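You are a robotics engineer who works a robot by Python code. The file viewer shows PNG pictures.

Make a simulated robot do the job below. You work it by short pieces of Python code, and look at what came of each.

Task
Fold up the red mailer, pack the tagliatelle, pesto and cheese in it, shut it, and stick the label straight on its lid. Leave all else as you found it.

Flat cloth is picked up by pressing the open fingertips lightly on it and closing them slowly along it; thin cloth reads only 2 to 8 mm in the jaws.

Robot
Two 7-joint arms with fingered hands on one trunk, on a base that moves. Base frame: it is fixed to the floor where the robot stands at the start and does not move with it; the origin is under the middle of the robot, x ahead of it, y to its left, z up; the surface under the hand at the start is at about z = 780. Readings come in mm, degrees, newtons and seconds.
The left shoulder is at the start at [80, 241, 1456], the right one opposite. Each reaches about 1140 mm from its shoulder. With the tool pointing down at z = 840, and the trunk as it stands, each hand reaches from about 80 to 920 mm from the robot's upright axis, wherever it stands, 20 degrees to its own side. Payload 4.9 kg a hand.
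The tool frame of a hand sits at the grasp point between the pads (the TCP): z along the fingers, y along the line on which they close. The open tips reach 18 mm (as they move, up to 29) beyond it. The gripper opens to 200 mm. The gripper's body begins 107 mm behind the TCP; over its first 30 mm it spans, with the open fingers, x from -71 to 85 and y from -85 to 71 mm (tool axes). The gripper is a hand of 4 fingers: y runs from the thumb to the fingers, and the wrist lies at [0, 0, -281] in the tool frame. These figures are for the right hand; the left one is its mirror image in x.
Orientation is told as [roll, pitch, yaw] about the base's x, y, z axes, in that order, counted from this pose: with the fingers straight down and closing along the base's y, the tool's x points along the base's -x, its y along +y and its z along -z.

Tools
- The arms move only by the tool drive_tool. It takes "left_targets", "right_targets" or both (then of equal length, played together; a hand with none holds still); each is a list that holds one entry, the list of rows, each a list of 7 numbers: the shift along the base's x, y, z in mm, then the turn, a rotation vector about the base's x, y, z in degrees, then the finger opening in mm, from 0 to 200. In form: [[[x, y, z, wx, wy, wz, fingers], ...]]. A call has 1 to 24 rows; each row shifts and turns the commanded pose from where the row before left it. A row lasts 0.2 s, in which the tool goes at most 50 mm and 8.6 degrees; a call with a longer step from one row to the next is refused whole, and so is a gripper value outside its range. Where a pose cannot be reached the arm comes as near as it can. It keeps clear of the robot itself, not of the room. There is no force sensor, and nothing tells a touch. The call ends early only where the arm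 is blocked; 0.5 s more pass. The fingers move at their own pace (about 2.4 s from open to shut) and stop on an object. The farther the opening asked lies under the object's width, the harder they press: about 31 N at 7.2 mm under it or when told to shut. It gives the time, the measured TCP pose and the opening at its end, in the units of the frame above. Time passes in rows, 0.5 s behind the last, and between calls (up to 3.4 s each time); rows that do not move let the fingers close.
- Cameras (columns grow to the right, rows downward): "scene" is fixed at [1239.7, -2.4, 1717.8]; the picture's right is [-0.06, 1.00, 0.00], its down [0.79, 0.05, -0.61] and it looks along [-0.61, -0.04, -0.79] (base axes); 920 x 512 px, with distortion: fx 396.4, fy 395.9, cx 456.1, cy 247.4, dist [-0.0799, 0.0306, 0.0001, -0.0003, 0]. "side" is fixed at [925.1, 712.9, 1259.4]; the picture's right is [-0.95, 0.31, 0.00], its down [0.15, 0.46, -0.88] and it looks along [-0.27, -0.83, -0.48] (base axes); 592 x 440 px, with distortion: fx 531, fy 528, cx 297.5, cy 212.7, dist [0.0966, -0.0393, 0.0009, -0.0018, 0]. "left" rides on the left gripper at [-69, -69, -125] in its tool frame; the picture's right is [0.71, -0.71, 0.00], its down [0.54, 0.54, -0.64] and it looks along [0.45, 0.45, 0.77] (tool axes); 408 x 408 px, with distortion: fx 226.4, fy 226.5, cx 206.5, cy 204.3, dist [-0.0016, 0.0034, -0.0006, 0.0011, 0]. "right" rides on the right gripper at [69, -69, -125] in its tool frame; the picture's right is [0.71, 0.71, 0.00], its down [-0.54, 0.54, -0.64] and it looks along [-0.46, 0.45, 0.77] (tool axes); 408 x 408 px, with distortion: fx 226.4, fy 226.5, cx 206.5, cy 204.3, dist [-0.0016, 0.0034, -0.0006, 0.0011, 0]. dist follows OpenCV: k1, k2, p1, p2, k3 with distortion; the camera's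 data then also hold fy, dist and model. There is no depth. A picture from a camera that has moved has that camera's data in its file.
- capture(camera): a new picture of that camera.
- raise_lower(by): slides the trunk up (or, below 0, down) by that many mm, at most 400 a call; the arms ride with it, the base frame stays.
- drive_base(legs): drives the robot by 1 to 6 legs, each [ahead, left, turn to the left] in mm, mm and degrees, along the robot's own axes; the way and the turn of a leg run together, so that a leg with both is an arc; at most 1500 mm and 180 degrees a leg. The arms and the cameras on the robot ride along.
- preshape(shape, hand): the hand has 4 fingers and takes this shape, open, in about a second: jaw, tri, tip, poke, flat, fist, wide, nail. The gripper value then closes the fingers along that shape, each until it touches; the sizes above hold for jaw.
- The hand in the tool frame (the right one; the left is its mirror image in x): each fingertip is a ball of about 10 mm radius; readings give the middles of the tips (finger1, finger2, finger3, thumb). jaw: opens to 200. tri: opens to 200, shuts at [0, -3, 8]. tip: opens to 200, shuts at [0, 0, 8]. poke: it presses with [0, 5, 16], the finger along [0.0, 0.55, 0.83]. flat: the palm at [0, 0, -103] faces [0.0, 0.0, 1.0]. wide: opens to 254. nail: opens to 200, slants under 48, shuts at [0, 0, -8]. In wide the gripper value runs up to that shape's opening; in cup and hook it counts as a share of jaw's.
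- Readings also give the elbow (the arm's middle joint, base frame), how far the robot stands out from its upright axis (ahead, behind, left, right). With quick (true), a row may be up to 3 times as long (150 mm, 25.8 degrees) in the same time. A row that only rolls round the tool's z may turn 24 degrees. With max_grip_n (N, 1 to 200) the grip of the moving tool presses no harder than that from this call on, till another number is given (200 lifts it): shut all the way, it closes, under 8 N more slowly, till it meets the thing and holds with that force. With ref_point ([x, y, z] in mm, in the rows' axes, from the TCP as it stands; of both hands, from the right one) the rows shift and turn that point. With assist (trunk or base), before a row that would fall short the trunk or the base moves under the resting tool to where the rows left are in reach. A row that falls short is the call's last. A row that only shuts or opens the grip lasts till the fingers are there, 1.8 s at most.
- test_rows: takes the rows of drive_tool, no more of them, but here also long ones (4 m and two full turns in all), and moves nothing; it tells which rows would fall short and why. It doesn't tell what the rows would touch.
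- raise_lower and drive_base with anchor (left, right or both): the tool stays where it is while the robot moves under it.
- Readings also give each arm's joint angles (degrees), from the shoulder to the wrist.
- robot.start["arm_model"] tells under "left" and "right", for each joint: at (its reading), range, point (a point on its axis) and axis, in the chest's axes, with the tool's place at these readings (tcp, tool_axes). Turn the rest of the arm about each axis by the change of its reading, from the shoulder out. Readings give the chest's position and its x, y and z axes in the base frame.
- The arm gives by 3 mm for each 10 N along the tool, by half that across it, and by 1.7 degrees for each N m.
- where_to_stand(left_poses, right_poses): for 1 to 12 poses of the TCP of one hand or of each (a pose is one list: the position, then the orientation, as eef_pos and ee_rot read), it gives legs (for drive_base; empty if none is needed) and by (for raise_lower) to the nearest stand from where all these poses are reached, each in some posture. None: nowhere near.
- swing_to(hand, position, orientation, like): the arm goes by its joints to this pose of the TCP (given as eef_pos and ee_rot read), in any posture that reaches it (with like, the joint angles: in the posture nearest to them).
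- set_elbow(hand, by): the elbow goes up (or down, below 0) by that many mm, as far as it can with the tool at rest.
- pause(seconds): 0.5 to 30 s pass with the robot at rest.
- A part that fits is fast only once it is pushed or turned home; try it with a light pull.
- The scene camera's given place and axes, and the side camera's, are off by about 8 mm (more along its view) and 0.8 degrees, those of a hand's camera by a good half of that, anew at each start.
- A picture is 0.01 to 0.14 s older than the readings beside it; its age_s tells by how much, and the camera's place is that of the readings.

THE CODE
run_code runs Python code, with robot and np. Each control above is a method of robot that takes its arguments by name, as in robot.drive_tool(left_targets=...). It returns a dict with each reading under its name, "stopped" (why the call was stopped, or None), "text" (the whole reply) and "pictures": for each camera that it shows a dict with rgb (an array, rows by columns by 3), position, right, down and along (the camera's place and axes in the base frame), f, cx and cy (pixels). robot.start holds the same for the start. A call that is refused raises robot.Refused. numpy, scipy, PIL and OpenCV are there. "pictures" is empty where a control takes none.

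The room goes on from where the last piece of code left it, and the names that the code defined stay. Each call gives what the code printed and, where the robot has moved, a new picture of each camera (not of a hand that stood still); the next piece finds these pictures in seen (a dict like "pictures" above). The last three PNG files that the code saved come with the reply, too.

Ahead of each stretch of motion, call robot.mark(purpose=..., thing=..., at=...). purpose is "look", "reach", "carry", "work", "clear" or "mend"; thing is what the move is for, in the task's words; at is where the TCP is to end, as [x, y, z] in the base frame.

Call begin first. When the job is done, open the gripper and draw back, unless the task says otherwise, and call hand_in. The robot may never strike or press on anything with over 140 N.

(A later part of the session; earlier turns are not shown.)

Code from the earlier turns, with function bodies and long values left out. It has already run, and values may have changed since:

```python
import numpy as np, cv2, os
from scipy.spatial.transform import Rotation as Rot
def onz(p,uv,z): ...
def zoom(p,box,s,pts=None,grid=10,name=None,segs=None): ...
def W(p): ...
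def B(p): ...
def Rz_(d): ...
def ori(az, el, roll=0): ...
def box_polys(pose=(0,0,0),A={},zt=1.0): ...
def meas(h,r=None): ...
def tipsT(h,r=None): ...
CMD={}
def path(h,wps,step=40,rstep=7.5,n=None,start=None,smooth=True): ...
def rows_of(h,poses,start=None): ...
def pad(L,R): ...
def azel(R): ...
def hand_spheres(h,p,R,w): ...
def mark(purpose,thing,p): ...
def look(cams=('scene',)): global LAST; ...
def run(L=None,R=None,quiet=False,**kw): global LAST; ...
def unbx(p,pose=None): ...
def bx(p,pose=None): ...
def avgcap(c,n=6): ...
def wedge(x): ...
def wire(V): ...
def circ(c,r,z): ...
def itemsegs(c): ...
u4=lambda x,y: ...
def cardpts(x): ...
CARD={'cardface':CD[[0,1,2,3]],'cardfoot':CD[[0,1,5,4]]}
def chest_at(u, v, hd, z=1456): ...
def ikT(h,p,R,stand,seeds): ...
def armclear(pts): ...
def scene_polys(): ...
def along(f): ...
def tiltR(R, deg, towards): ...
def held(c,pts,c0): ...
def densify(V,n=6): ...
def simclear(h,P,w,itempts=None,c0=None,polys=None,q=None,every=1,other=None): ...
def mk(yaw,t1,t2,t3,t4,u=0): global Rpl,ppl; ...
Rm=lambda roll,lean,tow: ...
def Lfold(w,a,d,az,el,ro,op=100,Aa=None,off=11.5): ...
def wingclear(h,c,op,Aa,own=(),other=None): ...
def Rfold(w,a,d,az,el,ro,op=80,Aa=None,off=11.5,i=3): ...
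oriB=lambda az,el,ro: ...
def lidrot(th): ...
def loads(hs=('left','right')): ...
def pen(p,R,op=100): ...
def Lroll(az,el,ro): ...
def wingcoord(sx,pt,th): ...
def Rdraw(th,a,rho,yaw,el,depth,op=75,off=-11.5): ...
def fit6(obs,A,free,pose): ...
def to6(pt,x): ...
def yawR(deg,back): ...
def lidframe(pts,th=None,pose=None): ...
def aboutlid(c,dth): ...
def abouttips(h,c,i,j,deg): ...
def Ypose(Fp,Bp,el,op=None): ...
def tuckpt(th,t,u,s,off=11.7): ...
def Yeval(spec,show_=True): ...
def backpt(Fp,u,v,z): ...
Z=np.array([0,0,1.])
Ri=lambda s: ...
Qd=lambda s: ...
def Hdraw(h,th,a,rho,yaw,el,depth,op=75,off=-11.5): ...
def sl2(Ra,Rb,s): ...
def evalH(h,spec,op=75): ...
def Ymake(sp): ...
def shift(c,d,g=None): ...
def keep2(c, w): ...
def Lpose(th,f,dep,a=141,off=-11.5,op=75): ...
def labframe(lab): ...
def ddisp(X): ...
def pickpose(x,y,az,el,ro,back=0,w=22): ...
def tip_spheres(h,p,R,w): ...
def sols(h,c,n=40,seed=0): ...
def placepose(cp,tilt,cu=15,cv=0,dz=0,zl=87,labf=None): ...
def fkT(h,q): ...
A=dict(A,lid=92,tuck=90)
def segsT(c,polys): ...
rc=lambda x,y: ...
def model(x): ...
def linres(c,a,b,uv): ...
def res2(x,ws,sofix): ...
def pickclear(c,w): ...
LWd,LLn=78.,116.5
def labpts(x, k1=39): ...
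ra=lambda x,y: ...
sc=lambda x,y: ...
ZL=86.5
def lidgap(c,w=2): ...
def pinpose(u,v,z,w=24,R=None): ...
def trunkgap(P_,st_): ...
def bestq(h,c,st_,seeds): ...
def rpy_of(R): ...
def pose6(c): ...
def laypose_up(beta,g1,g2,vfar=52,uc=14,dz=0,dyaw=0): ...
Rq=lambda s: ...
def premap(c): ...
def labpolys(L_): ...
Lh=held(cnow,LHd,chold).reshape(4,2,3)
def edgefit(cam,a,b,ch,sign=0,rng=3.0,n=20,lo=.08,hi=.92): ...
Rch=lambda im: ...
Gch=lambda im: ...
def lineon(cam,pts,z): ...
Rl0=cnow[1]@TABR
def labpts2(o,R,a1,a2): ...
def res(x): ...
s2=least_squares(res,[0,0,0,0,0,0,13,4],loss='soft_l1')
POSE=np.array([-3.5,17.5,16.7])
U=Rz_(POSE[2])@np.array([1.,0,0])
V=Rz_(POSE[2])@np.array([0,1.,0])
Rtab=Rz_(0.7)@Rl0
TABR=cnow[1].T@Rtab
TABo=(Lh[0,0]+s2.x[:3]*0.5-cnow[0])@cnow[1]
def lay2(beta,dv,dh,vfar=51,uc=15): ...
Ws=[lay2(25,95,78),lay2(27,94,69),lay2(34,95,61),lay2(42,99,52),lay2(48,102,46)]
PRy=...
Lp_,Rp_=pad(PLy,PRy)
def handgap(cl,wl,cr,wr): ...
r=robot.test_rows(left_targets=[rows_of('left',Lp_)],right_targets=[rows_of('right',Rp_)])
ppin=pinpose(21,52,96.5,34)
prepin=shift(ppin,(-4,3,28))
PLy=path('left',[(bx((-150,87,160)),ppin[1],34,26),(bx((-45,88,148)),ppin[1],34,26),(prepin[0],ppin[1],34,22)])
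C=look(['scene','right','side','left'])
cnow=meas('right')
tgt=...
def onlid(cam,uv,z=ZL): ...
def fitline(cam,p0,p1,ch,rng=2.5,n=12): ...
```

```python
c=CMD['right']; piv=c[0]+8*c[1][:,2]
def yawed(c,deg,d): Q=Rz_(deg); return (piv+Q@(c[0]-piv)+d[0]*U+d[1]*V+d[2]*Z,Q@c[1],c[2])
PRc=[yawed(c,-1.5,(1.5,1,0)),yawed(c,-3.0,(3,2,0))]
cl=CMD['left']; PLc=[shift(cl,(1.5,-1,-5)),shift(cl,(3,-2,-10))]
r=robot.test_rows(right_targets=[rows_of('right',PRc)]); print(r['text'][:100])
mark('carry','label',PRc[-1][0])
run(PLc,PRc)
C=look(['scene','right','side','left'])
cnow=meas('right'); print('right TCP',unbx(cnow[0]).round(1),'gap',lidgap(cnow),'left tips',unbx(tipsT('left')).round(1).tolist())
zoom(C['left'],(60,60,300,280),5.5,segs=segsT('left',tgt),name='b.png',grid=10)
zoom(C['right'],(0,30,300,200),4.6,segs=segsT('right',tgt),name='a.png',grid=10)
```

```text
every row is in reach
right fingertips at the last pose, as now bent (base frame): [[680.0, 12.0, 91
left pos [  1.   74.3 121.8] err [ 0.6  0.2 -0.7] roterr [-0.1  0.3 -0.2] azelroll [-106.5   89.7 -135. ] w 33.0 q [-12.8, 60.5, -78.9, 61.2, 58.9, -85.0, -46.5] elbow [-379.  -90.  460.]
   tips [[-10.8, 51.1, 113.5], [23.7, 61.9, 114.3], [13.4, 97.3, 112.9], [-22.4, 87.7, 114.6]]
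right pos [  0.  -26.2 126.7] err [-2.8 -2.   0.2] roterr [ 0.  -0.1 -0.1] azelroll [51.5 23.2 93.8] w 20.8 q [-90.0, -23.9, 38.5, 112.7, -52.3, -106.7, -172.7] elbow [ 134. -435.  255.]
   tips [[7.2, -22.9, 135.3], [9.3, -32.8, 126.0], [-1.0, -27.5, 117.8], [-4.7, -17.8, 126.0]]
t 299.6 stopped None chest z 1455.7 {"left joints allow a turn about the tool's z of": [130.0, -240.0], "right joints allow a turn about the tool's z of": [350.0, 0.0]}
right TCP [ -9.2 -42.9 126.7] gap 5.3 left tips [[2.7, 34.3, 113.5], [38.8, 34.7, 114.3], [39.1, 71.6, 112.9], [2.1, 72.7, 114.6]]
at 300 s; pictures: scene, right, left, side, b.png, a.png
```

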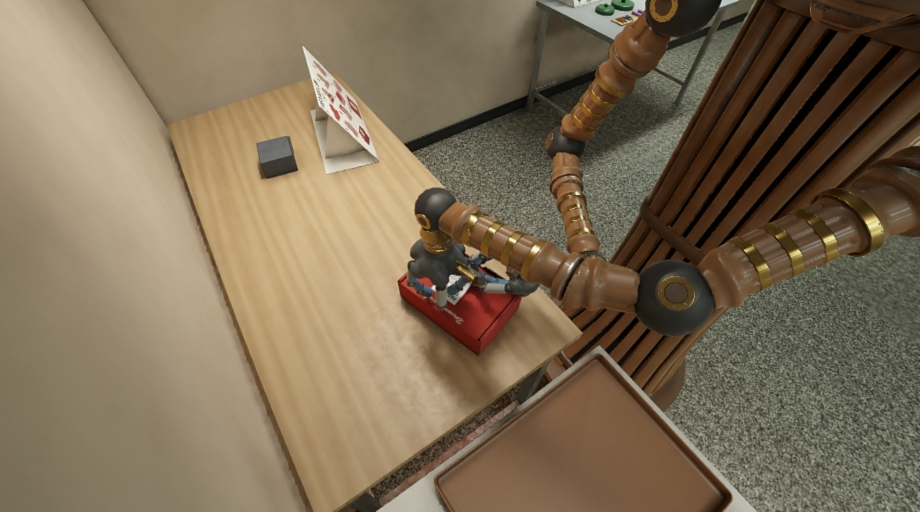

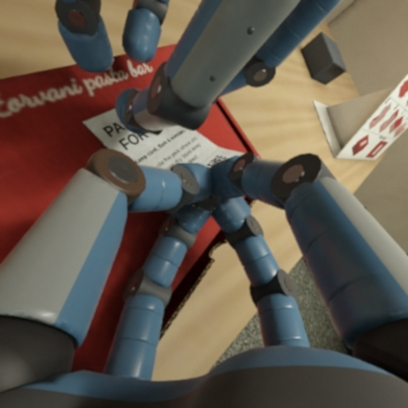

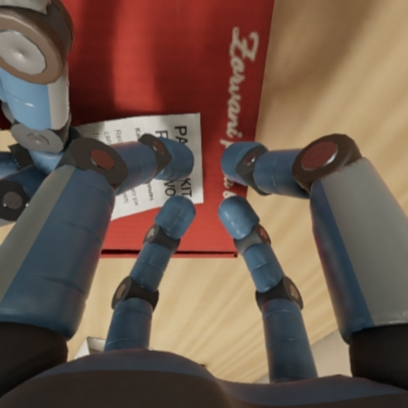

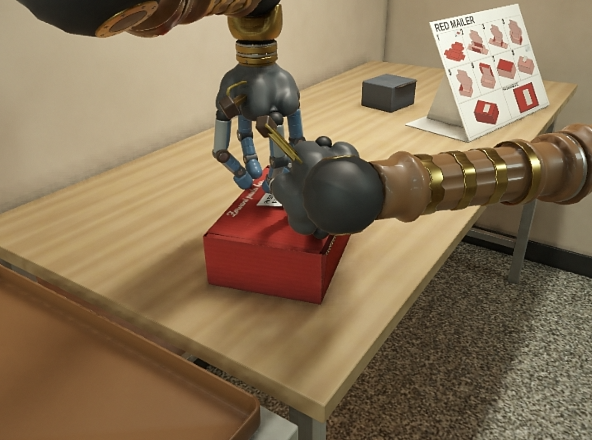

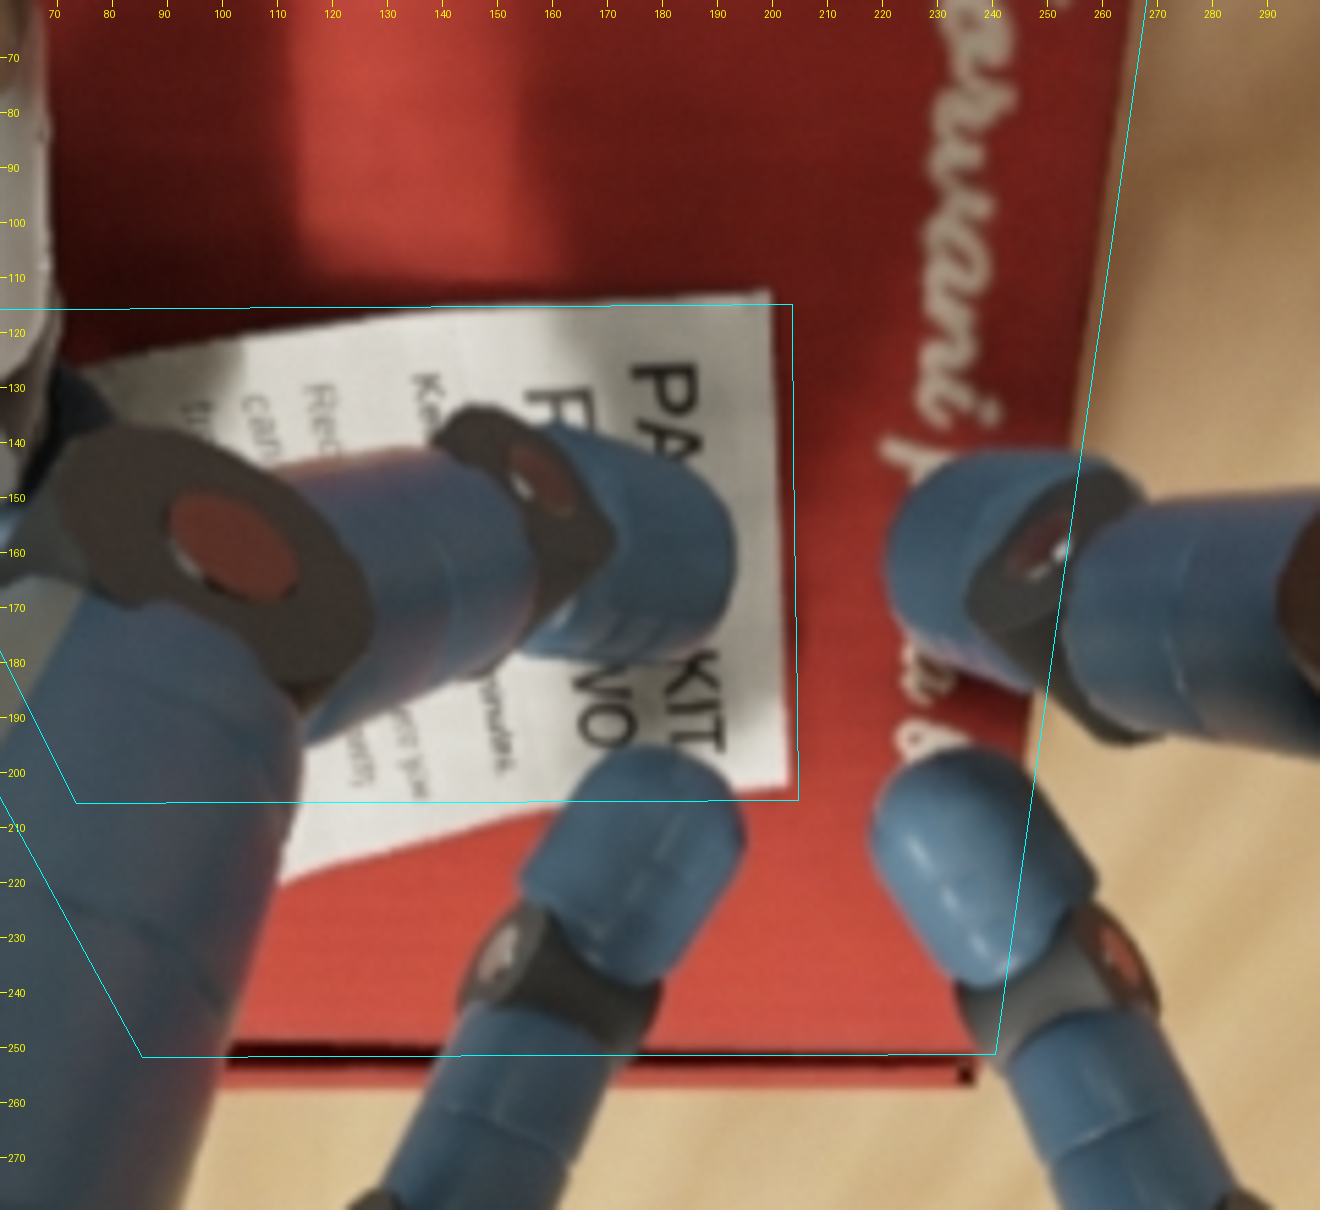

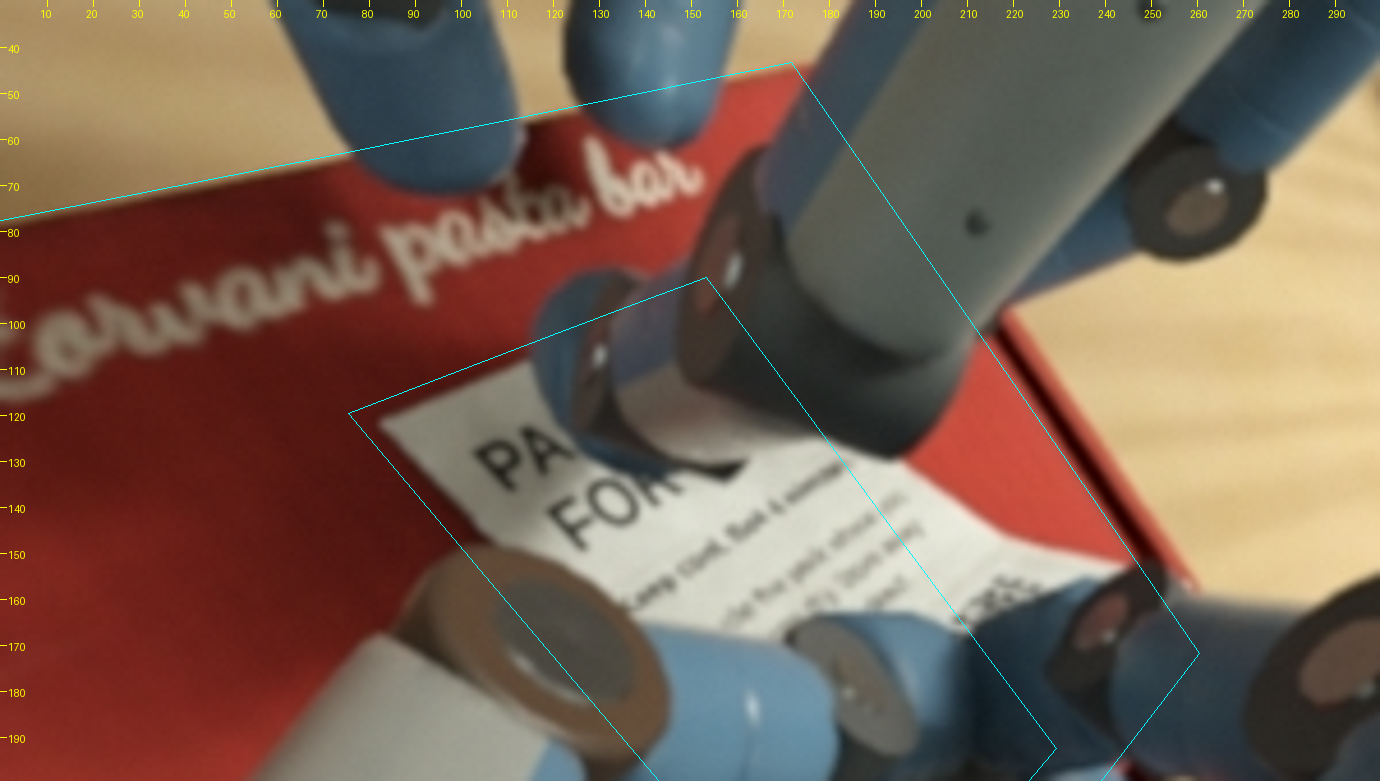

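```python
print('L far edge',fitline('left',(199.5,114),(203,201),Gch),'lid back',fitline('left',(275,10),(255,135),Gch,rng=4))
c=CMD['right']; piv=c[0]+8*c[1][:,2]
PRc=[yawed(c,-0.7,(0,1,0)),yawed(c,-0.7,(0,1.5,0)),yawed(c,-0.7,(0,2,0))]
cl=CMD['left']; PLc=[shift(cl,(-1,-1,-8)),shift(cl,(-2,-2,-14)),shift(cl,(-2,-2,-18)),shift(cl,(-2,-2,-20.5))]
mark('work','label',PLc[-1][0])
run(PLc,PRc,quiet=True); loads()
C=look(['scene','right','side','left'])
zoom(C['left'],(60,60,300,280),5.5,segs=segsT('left',tgt),name='b.png',grid=10)
zoom(C['right'],(0,30,300,200),4.6,segs=segsT('right',tgt),name='a.png',grid=10)
zoom(C['side'],(220,140,340,240),10,name='c.png',grid=10)
```

```text
L far edge (np.float64(0.86), [12.3, 48.9], 0.07) lid back (np.float64(-0.18), [-43.3, 86.9], 0.08)
left err [-1.3 -0.4  1.8] rot [ 0.1  0.3 -0.2] box tips [[-1.3, 32.3, 95.4], [34.9, 32.7, 96.3], [35.1, 69.6, 95.0], [-1.5, 69.4, 96.1]] defl [[1.1, 0.7, 0.4], [0.0, -1.1, -0.6], [-0.8, -0.1, 0.8], [0.0, 1.2, -0.2]]
right err [-3.2 -3.5  1.1] rot [-0.1  0.1  0.2] box tips [[-2.2, -41.1, 136.2], [-3.1, -51.2, 126.9], [-11.5, -43.1, 118.7], [-12.1, -32.7, 126.9]] defl [[1.0, 1.2, -4.4], [1.3, 0.9, -4.8], [1.2, 1.0, -6.0], [-0.7, 0.5, -6.3]]
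at 301 s; pictures: scene, left, side, b.png, a.png, c.png
```

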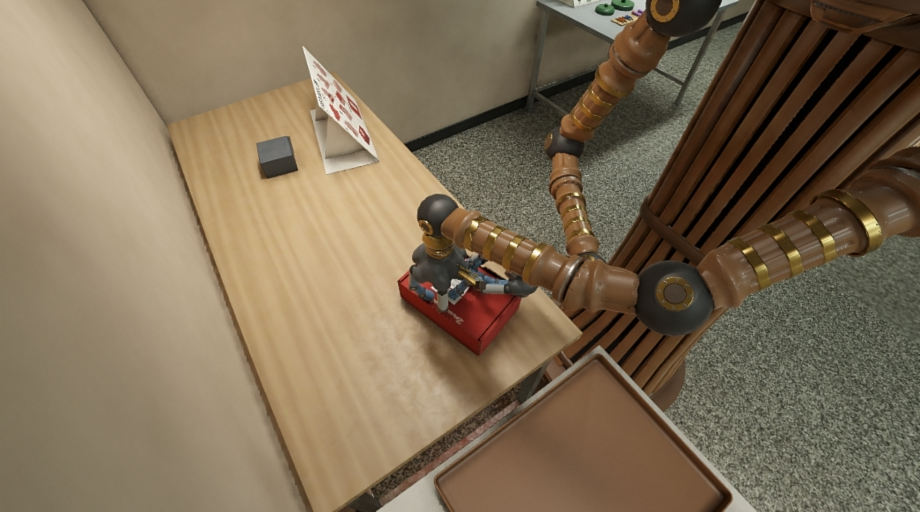

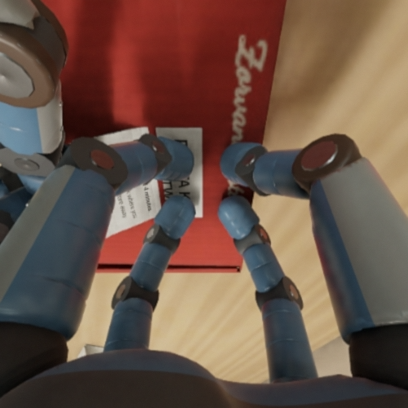

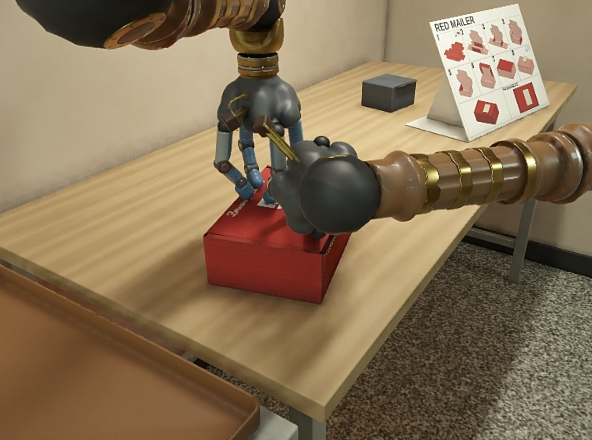

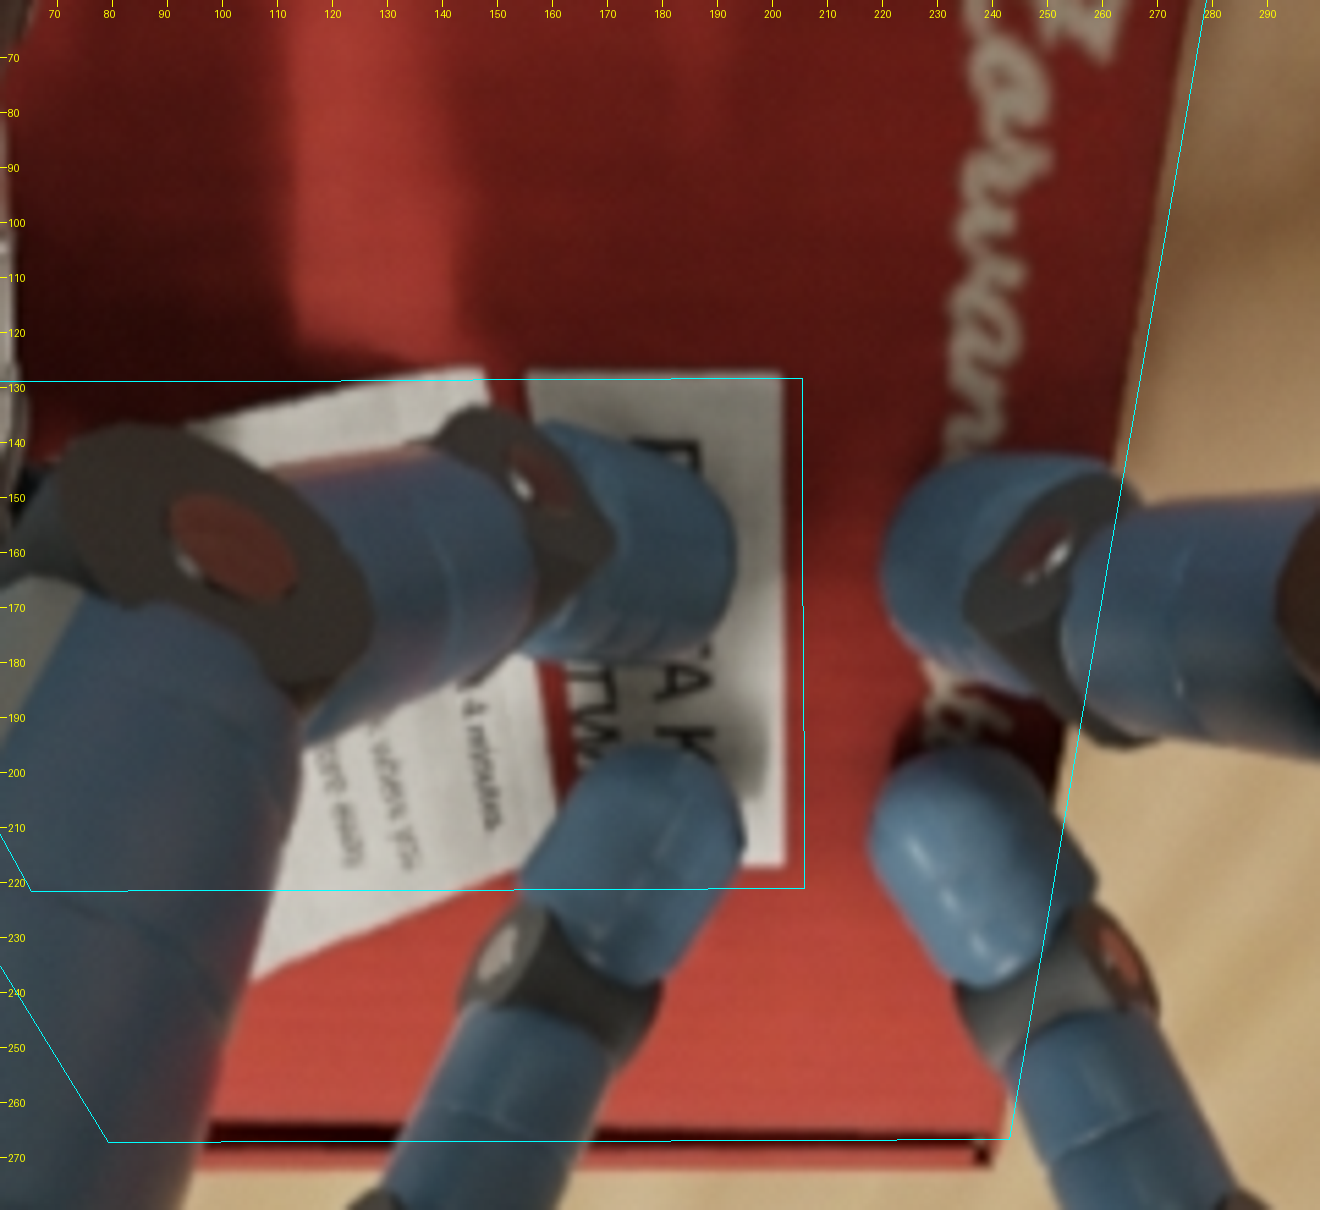

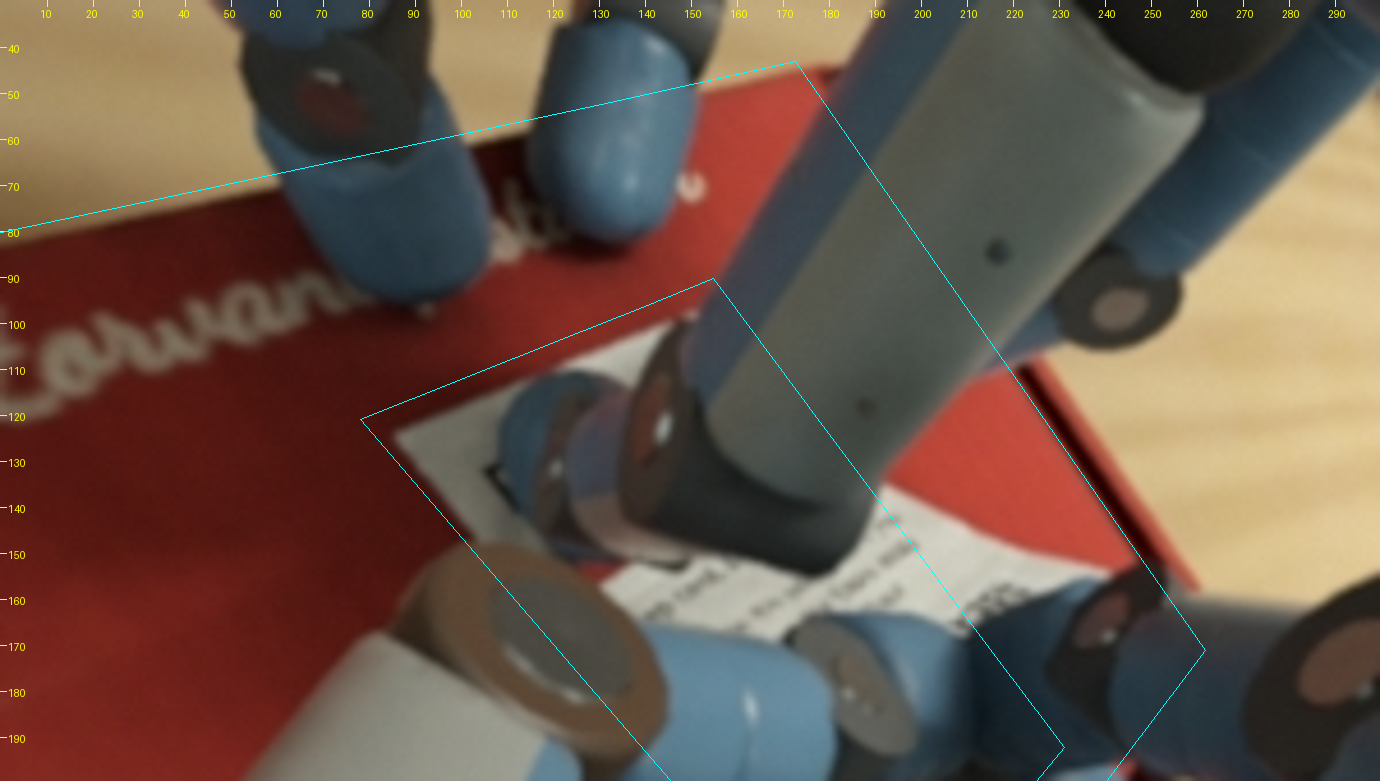

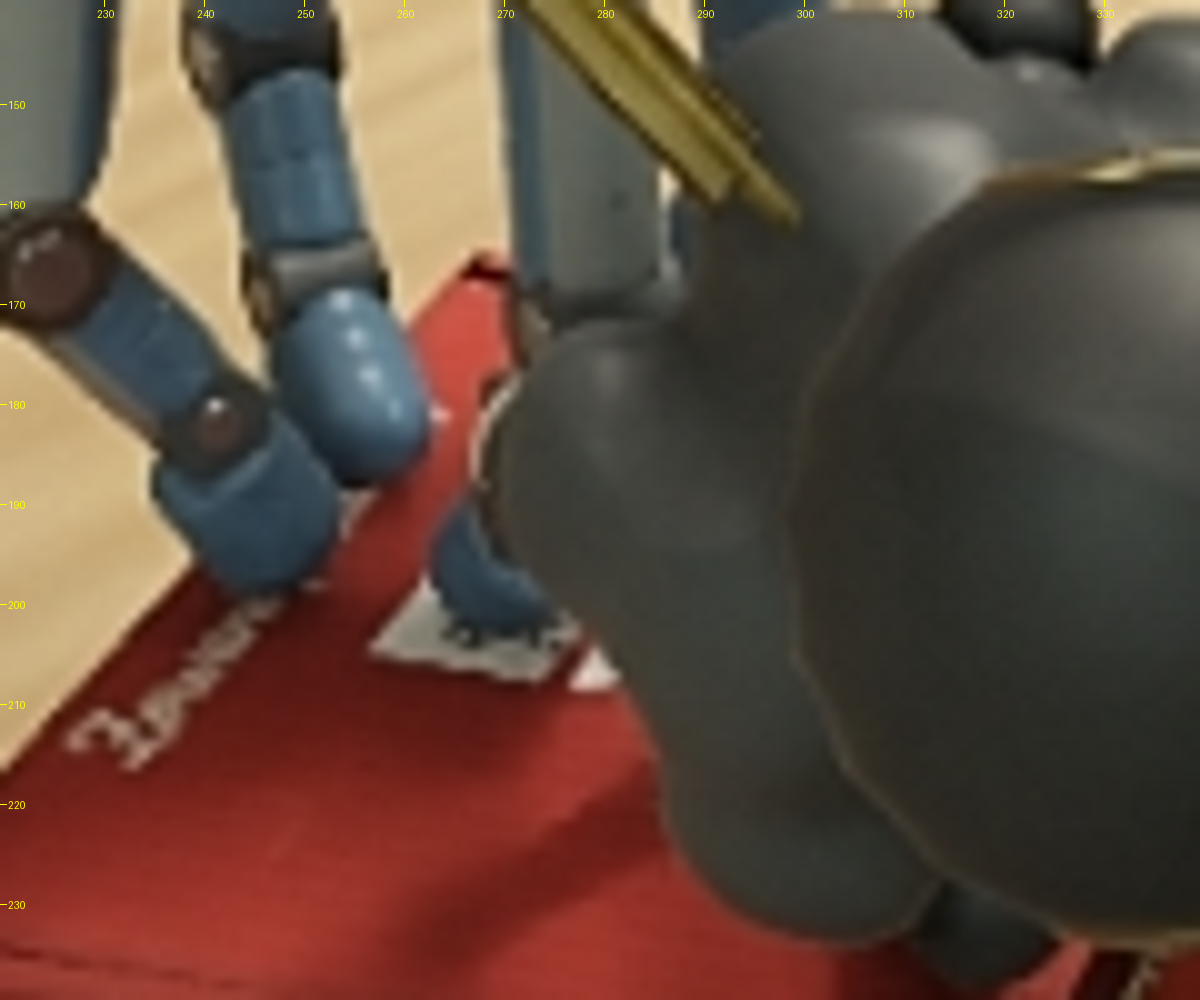

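```python
c=CMD['right']; ax_=c[1][:,2]
o1=(c[0]+3*Z,c[1],14)
Rend=ori(15,22,125); end=np.array([150.,-130,215])
PRo=[o1,o1]+path('right',[(o1[0]-14*ax_+1*Z,c[1],14,8),(o1[0]-40*ax_+6*Z,sl2(c[1],Rend,0.06),14,14),(o1[0]-55*ax_+22*Z+[25,-25,0],sl2(c[1],Rend,0.25),14,30),(end,Rend,50,40)],start=o1)
cl=CMD['left']; PLo=[shift(cl,(0,0,-1.5))]
print([(handgap(PLo[0],34,r_,r_[2])[0],lidgap(r_,r_[2])) for r_ in PRo])
simclear('right',PRo,30,polys=CARD,every=3)
r=robot.test_rows(right_targets=[rows_of('right',PRo)]); print(r['text'][:200])
```

```text
[(-1, np.float64(2.3)), (-1, np.float64(2.3)), (1, np.float64(4.8)), (4, np.float64(8.6)), (11, np.float64(14.0)), (18, np.float64(21.4)), (33, np.float64(33.4)), (43, np.float64(34.8)), (61, np.float64(49.7)), (73, np.float64(67.9)), (90, np.float64(85.6)), (111, np.float64(102.6)), (140, np.float64(118.4))]
0 [2, -22, 129] [('table', 82), ('tray', 166)] item  arm (597, 'cardface') [-95, -24, 43, 112, -50, -108, -172] 0 [137, -421, 256]
3 [-8, -30, 136] [('table', 88), ('tray', 166)] item  arm (596, 'cardface') [-96, -24, 42, 113, -51, -110, -172] 0 [135, -417, 256]
6 [-24, -56, 159] [('table', 113), ('tray', 195)] item  arm (588, 'cardface') [-94, -27, 36, 120, -51, -112, -170] 0 [155, -424, 262]
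9 [30, -106, 194] [('table', 151), ('tray', 278)] item  arm (567, 'cardface') [-85, -47, 22, 136, -49, -101, -155] 0 [283, -472, 341]
12 [150, -130, 215] [('table', 175), ('tray', 418)] item  arm (644, 'cardface') [-47, -66, 22, 139, -52, -46, -146] 0 [283, -718, 458]
every row is in reach
right fingertips at the last pose, as now bent (base frame): [[499.0, 2.0, 1002.0], [494.0, 7.0, 989.0], [506.0, 14.0, 987.0], [512.0, 11.0, 1000.0]]
at 301 s; pictures: scene, side
```

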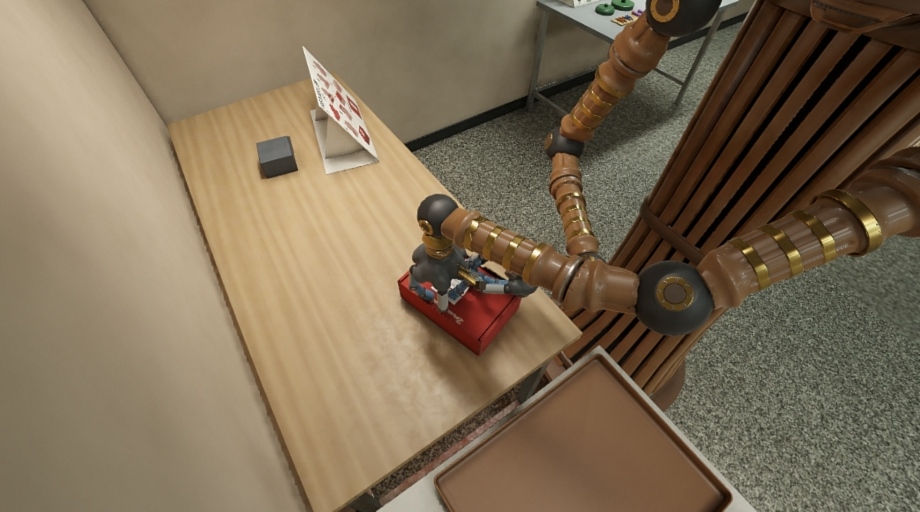

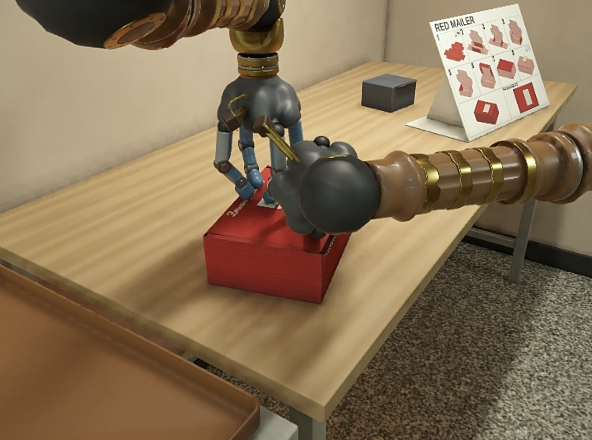

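```python
o1=(c[0]+2.5*Z-1.5*V,c[1],12)
Rend=ori(22,20,122); end=np.array([215.,-45,215])
PRo=[o1,o1]+path('right',[(o1[0]-14*ax_+1*Z-1*V,c[1],12,8),(o1[0]-40*ax_+6*Z-2*V,sl2(c[1],Rend,0.06),12,14),(o1[0]-52*ax_+24*Z+[30,-25,0],sl2(c[1],Rend,0.25),12,30),((95,-80,195),sl2(c[1],Rend,0.65),40,42),(end,Rend,40,42)],start=o1)
print([(handgap(PLo[0],34,r_,r_[2])[0],lidgap(r_,r_[2])) for r_ in PRo])
r=robot.test_rows(right_targets=[rows_of('right',PRo)]); print(r['text'][:100])
assert r['text'].startswith('every')
mark('clear','label',end)
run(PLo,PRo); loads(('left',))
C=look(['scene','side','left'])
zoom(C['left'],(0,60,300,290),4.6,segs=segsT('left',tgt),name='b.png',grid=10)
zoom(C['side'],(190,140,380,320),7,name='c.png',grid=10)
```

```text
[(1, np.float64(2.7)), (1, np.float64(2.7)), (4, np.float64(5.5)), (8, np.float64(9.8)), (17, np.float64(16.2)), (26, np.float64(25.1)), (51, np.float64(42.8)), (49, np.float64(45.4)), (52, np.float64(57.2)), (65, np.float64(69.3)), (82, np.float64(78.8)), (100, np.float64(84.9)), (122, np.float64(92.0))]
every row is in reach
right fingertips at the last pose, as now bent (base frame): [[500.0, -104.0, 
left pos [ -2.2  72.3 103.1] err [-1.3  0.8  2.6] roterr [ 0.5 -0.1 -0.1] azelroll [  6.6  89.5 111.8] w 34.1 q [-12.6, 59.3, -79.2, 60.7, 57.6, -83.4, -46.7] elbow [-382.  -97.  456.]
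   tips [[-14.6, 49.3, 95.1], [21.3, 59.5, 94.5], [11.2, 96.2, 94.6], [-25.8, 84.6, 95.8]]
right pos [214.  -49.1 215.1] err [-1.  -4.1  0.1] roterr [-0.3 -0.  -0.3] azelroll [ 22.4  20.3 121.9] w 41.1 q [-63.1, -64.3, 34.2, 133.0, -43.5, -58.0, -143.4] elbow [ 338. -613.  453.]
   tips [[235.1, -40.3, 235.3], [238.3, -56.6, 198.0], [197.9, -43.9, 188.7], [195.2, -26.7, 227.7]]
t 304.5 stopped None chest z 1455.5 {"left joints allow a turn about the tool's z of": [130.0, -240.0], "right joints allow a turn about the tool's z of": [210.0, -30.0]}
left err [-1.3  0.8  2.6] rot [ 0.5 -0.1 -0.1] box tips [[-1.5, 33.7, 95.1], [35.8, 33.1, 94.5], [36.7, 71.1, 94.6], [-2.1, 70.7, 95.8]] defl [[0.8, 0.0, -0.2], [-0.2, -0.2, 0.5], [0.3, 0.5, 0.7], [-0.5, 0.4, -0.6]]
at 305 s; pictures: scene, right, side, b.png, c.png
```

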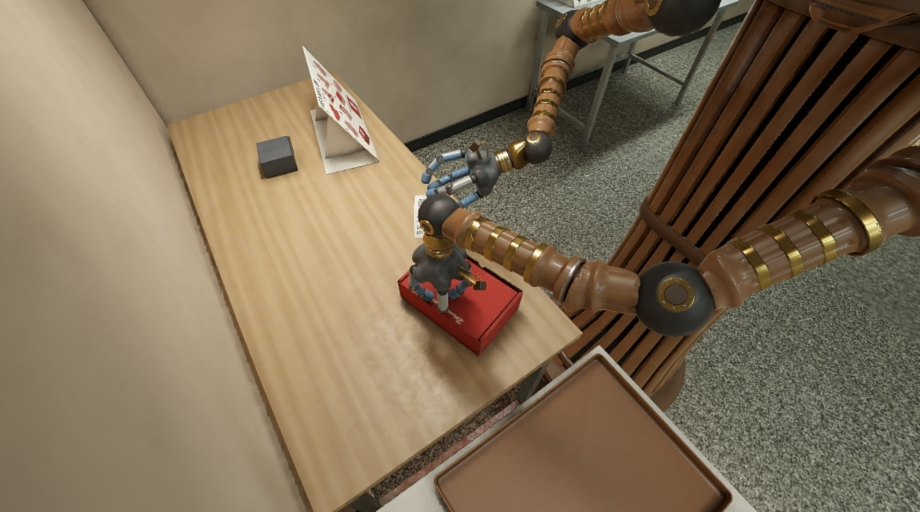

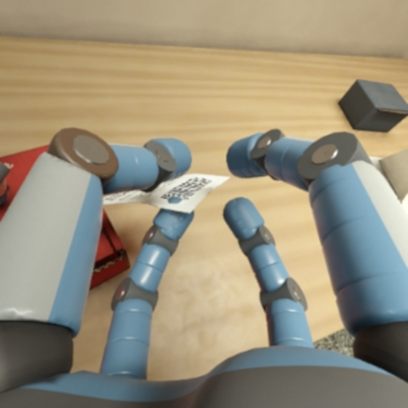

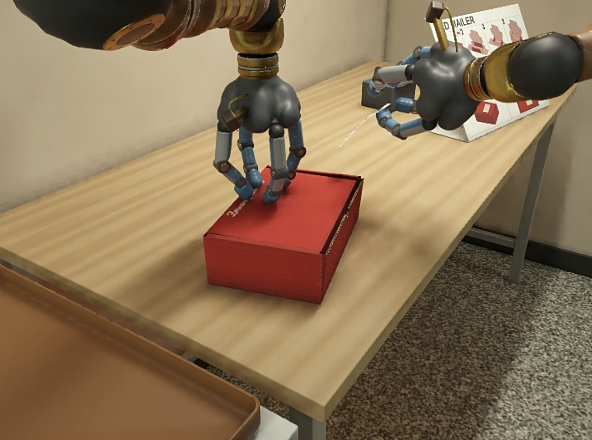

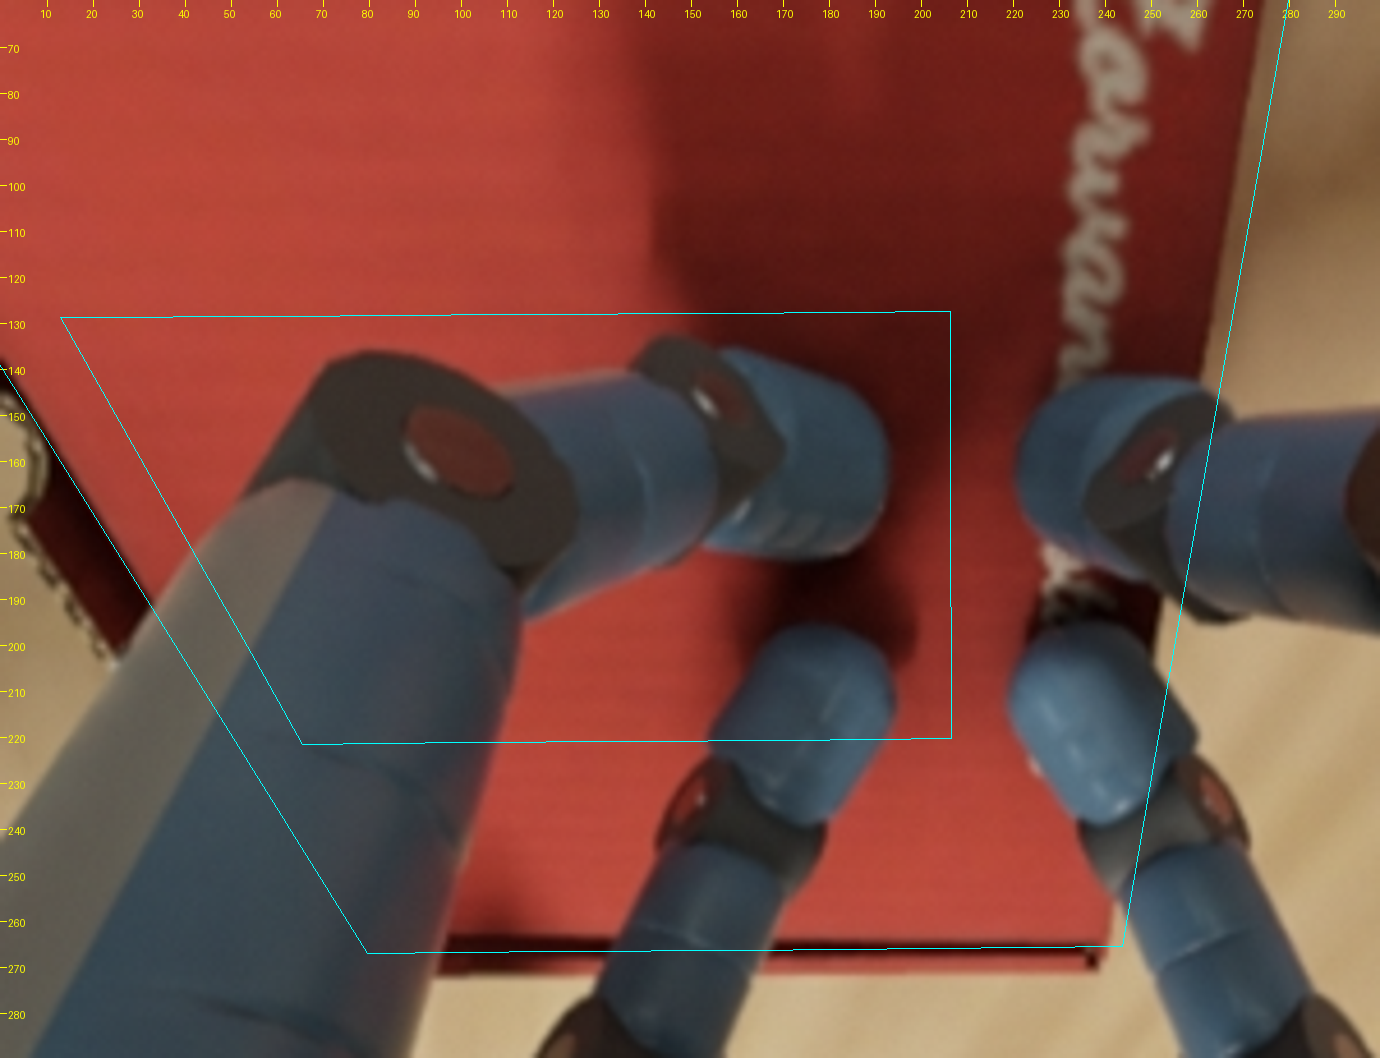

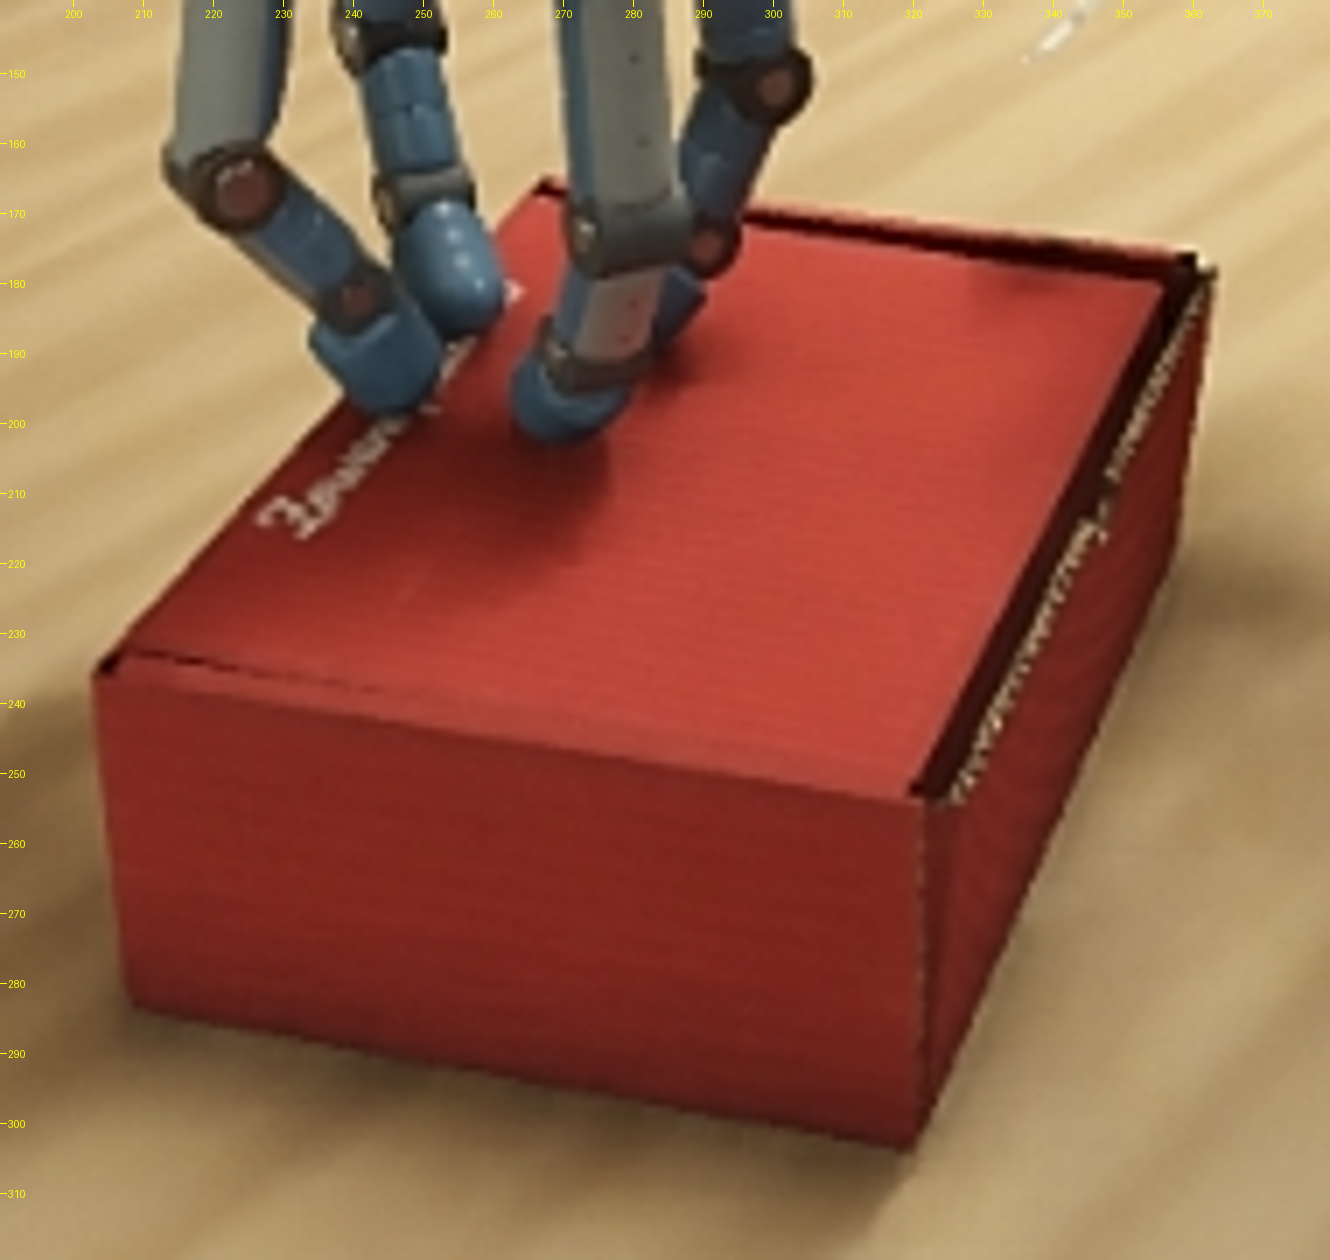

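```python
C=look(['scene','side','left','right'])
cnow=meas('right'); Rt=cnow[1]@TABR; ot=cnow[0]+cnow[1]@TABo
Lm=labpts2(ot,Rt,16,3)
zoom(C['right'],(80,120,280,260),7,segs=segsT('right',labpolys(Lm)),name='a.png',grid=10)
zoom(C['side'],(320,70,440,170),11,segs=segsT('side',labpolys(Lm)),name='b.png',grid=10)
zoom(C['scene'],(390,150,480,250),12,segs=segsT('scene',labpolys(Lm)),name='c.png',grid=10)
```

```text
at 305 s; pictures: a.png, b.png, c.png
```

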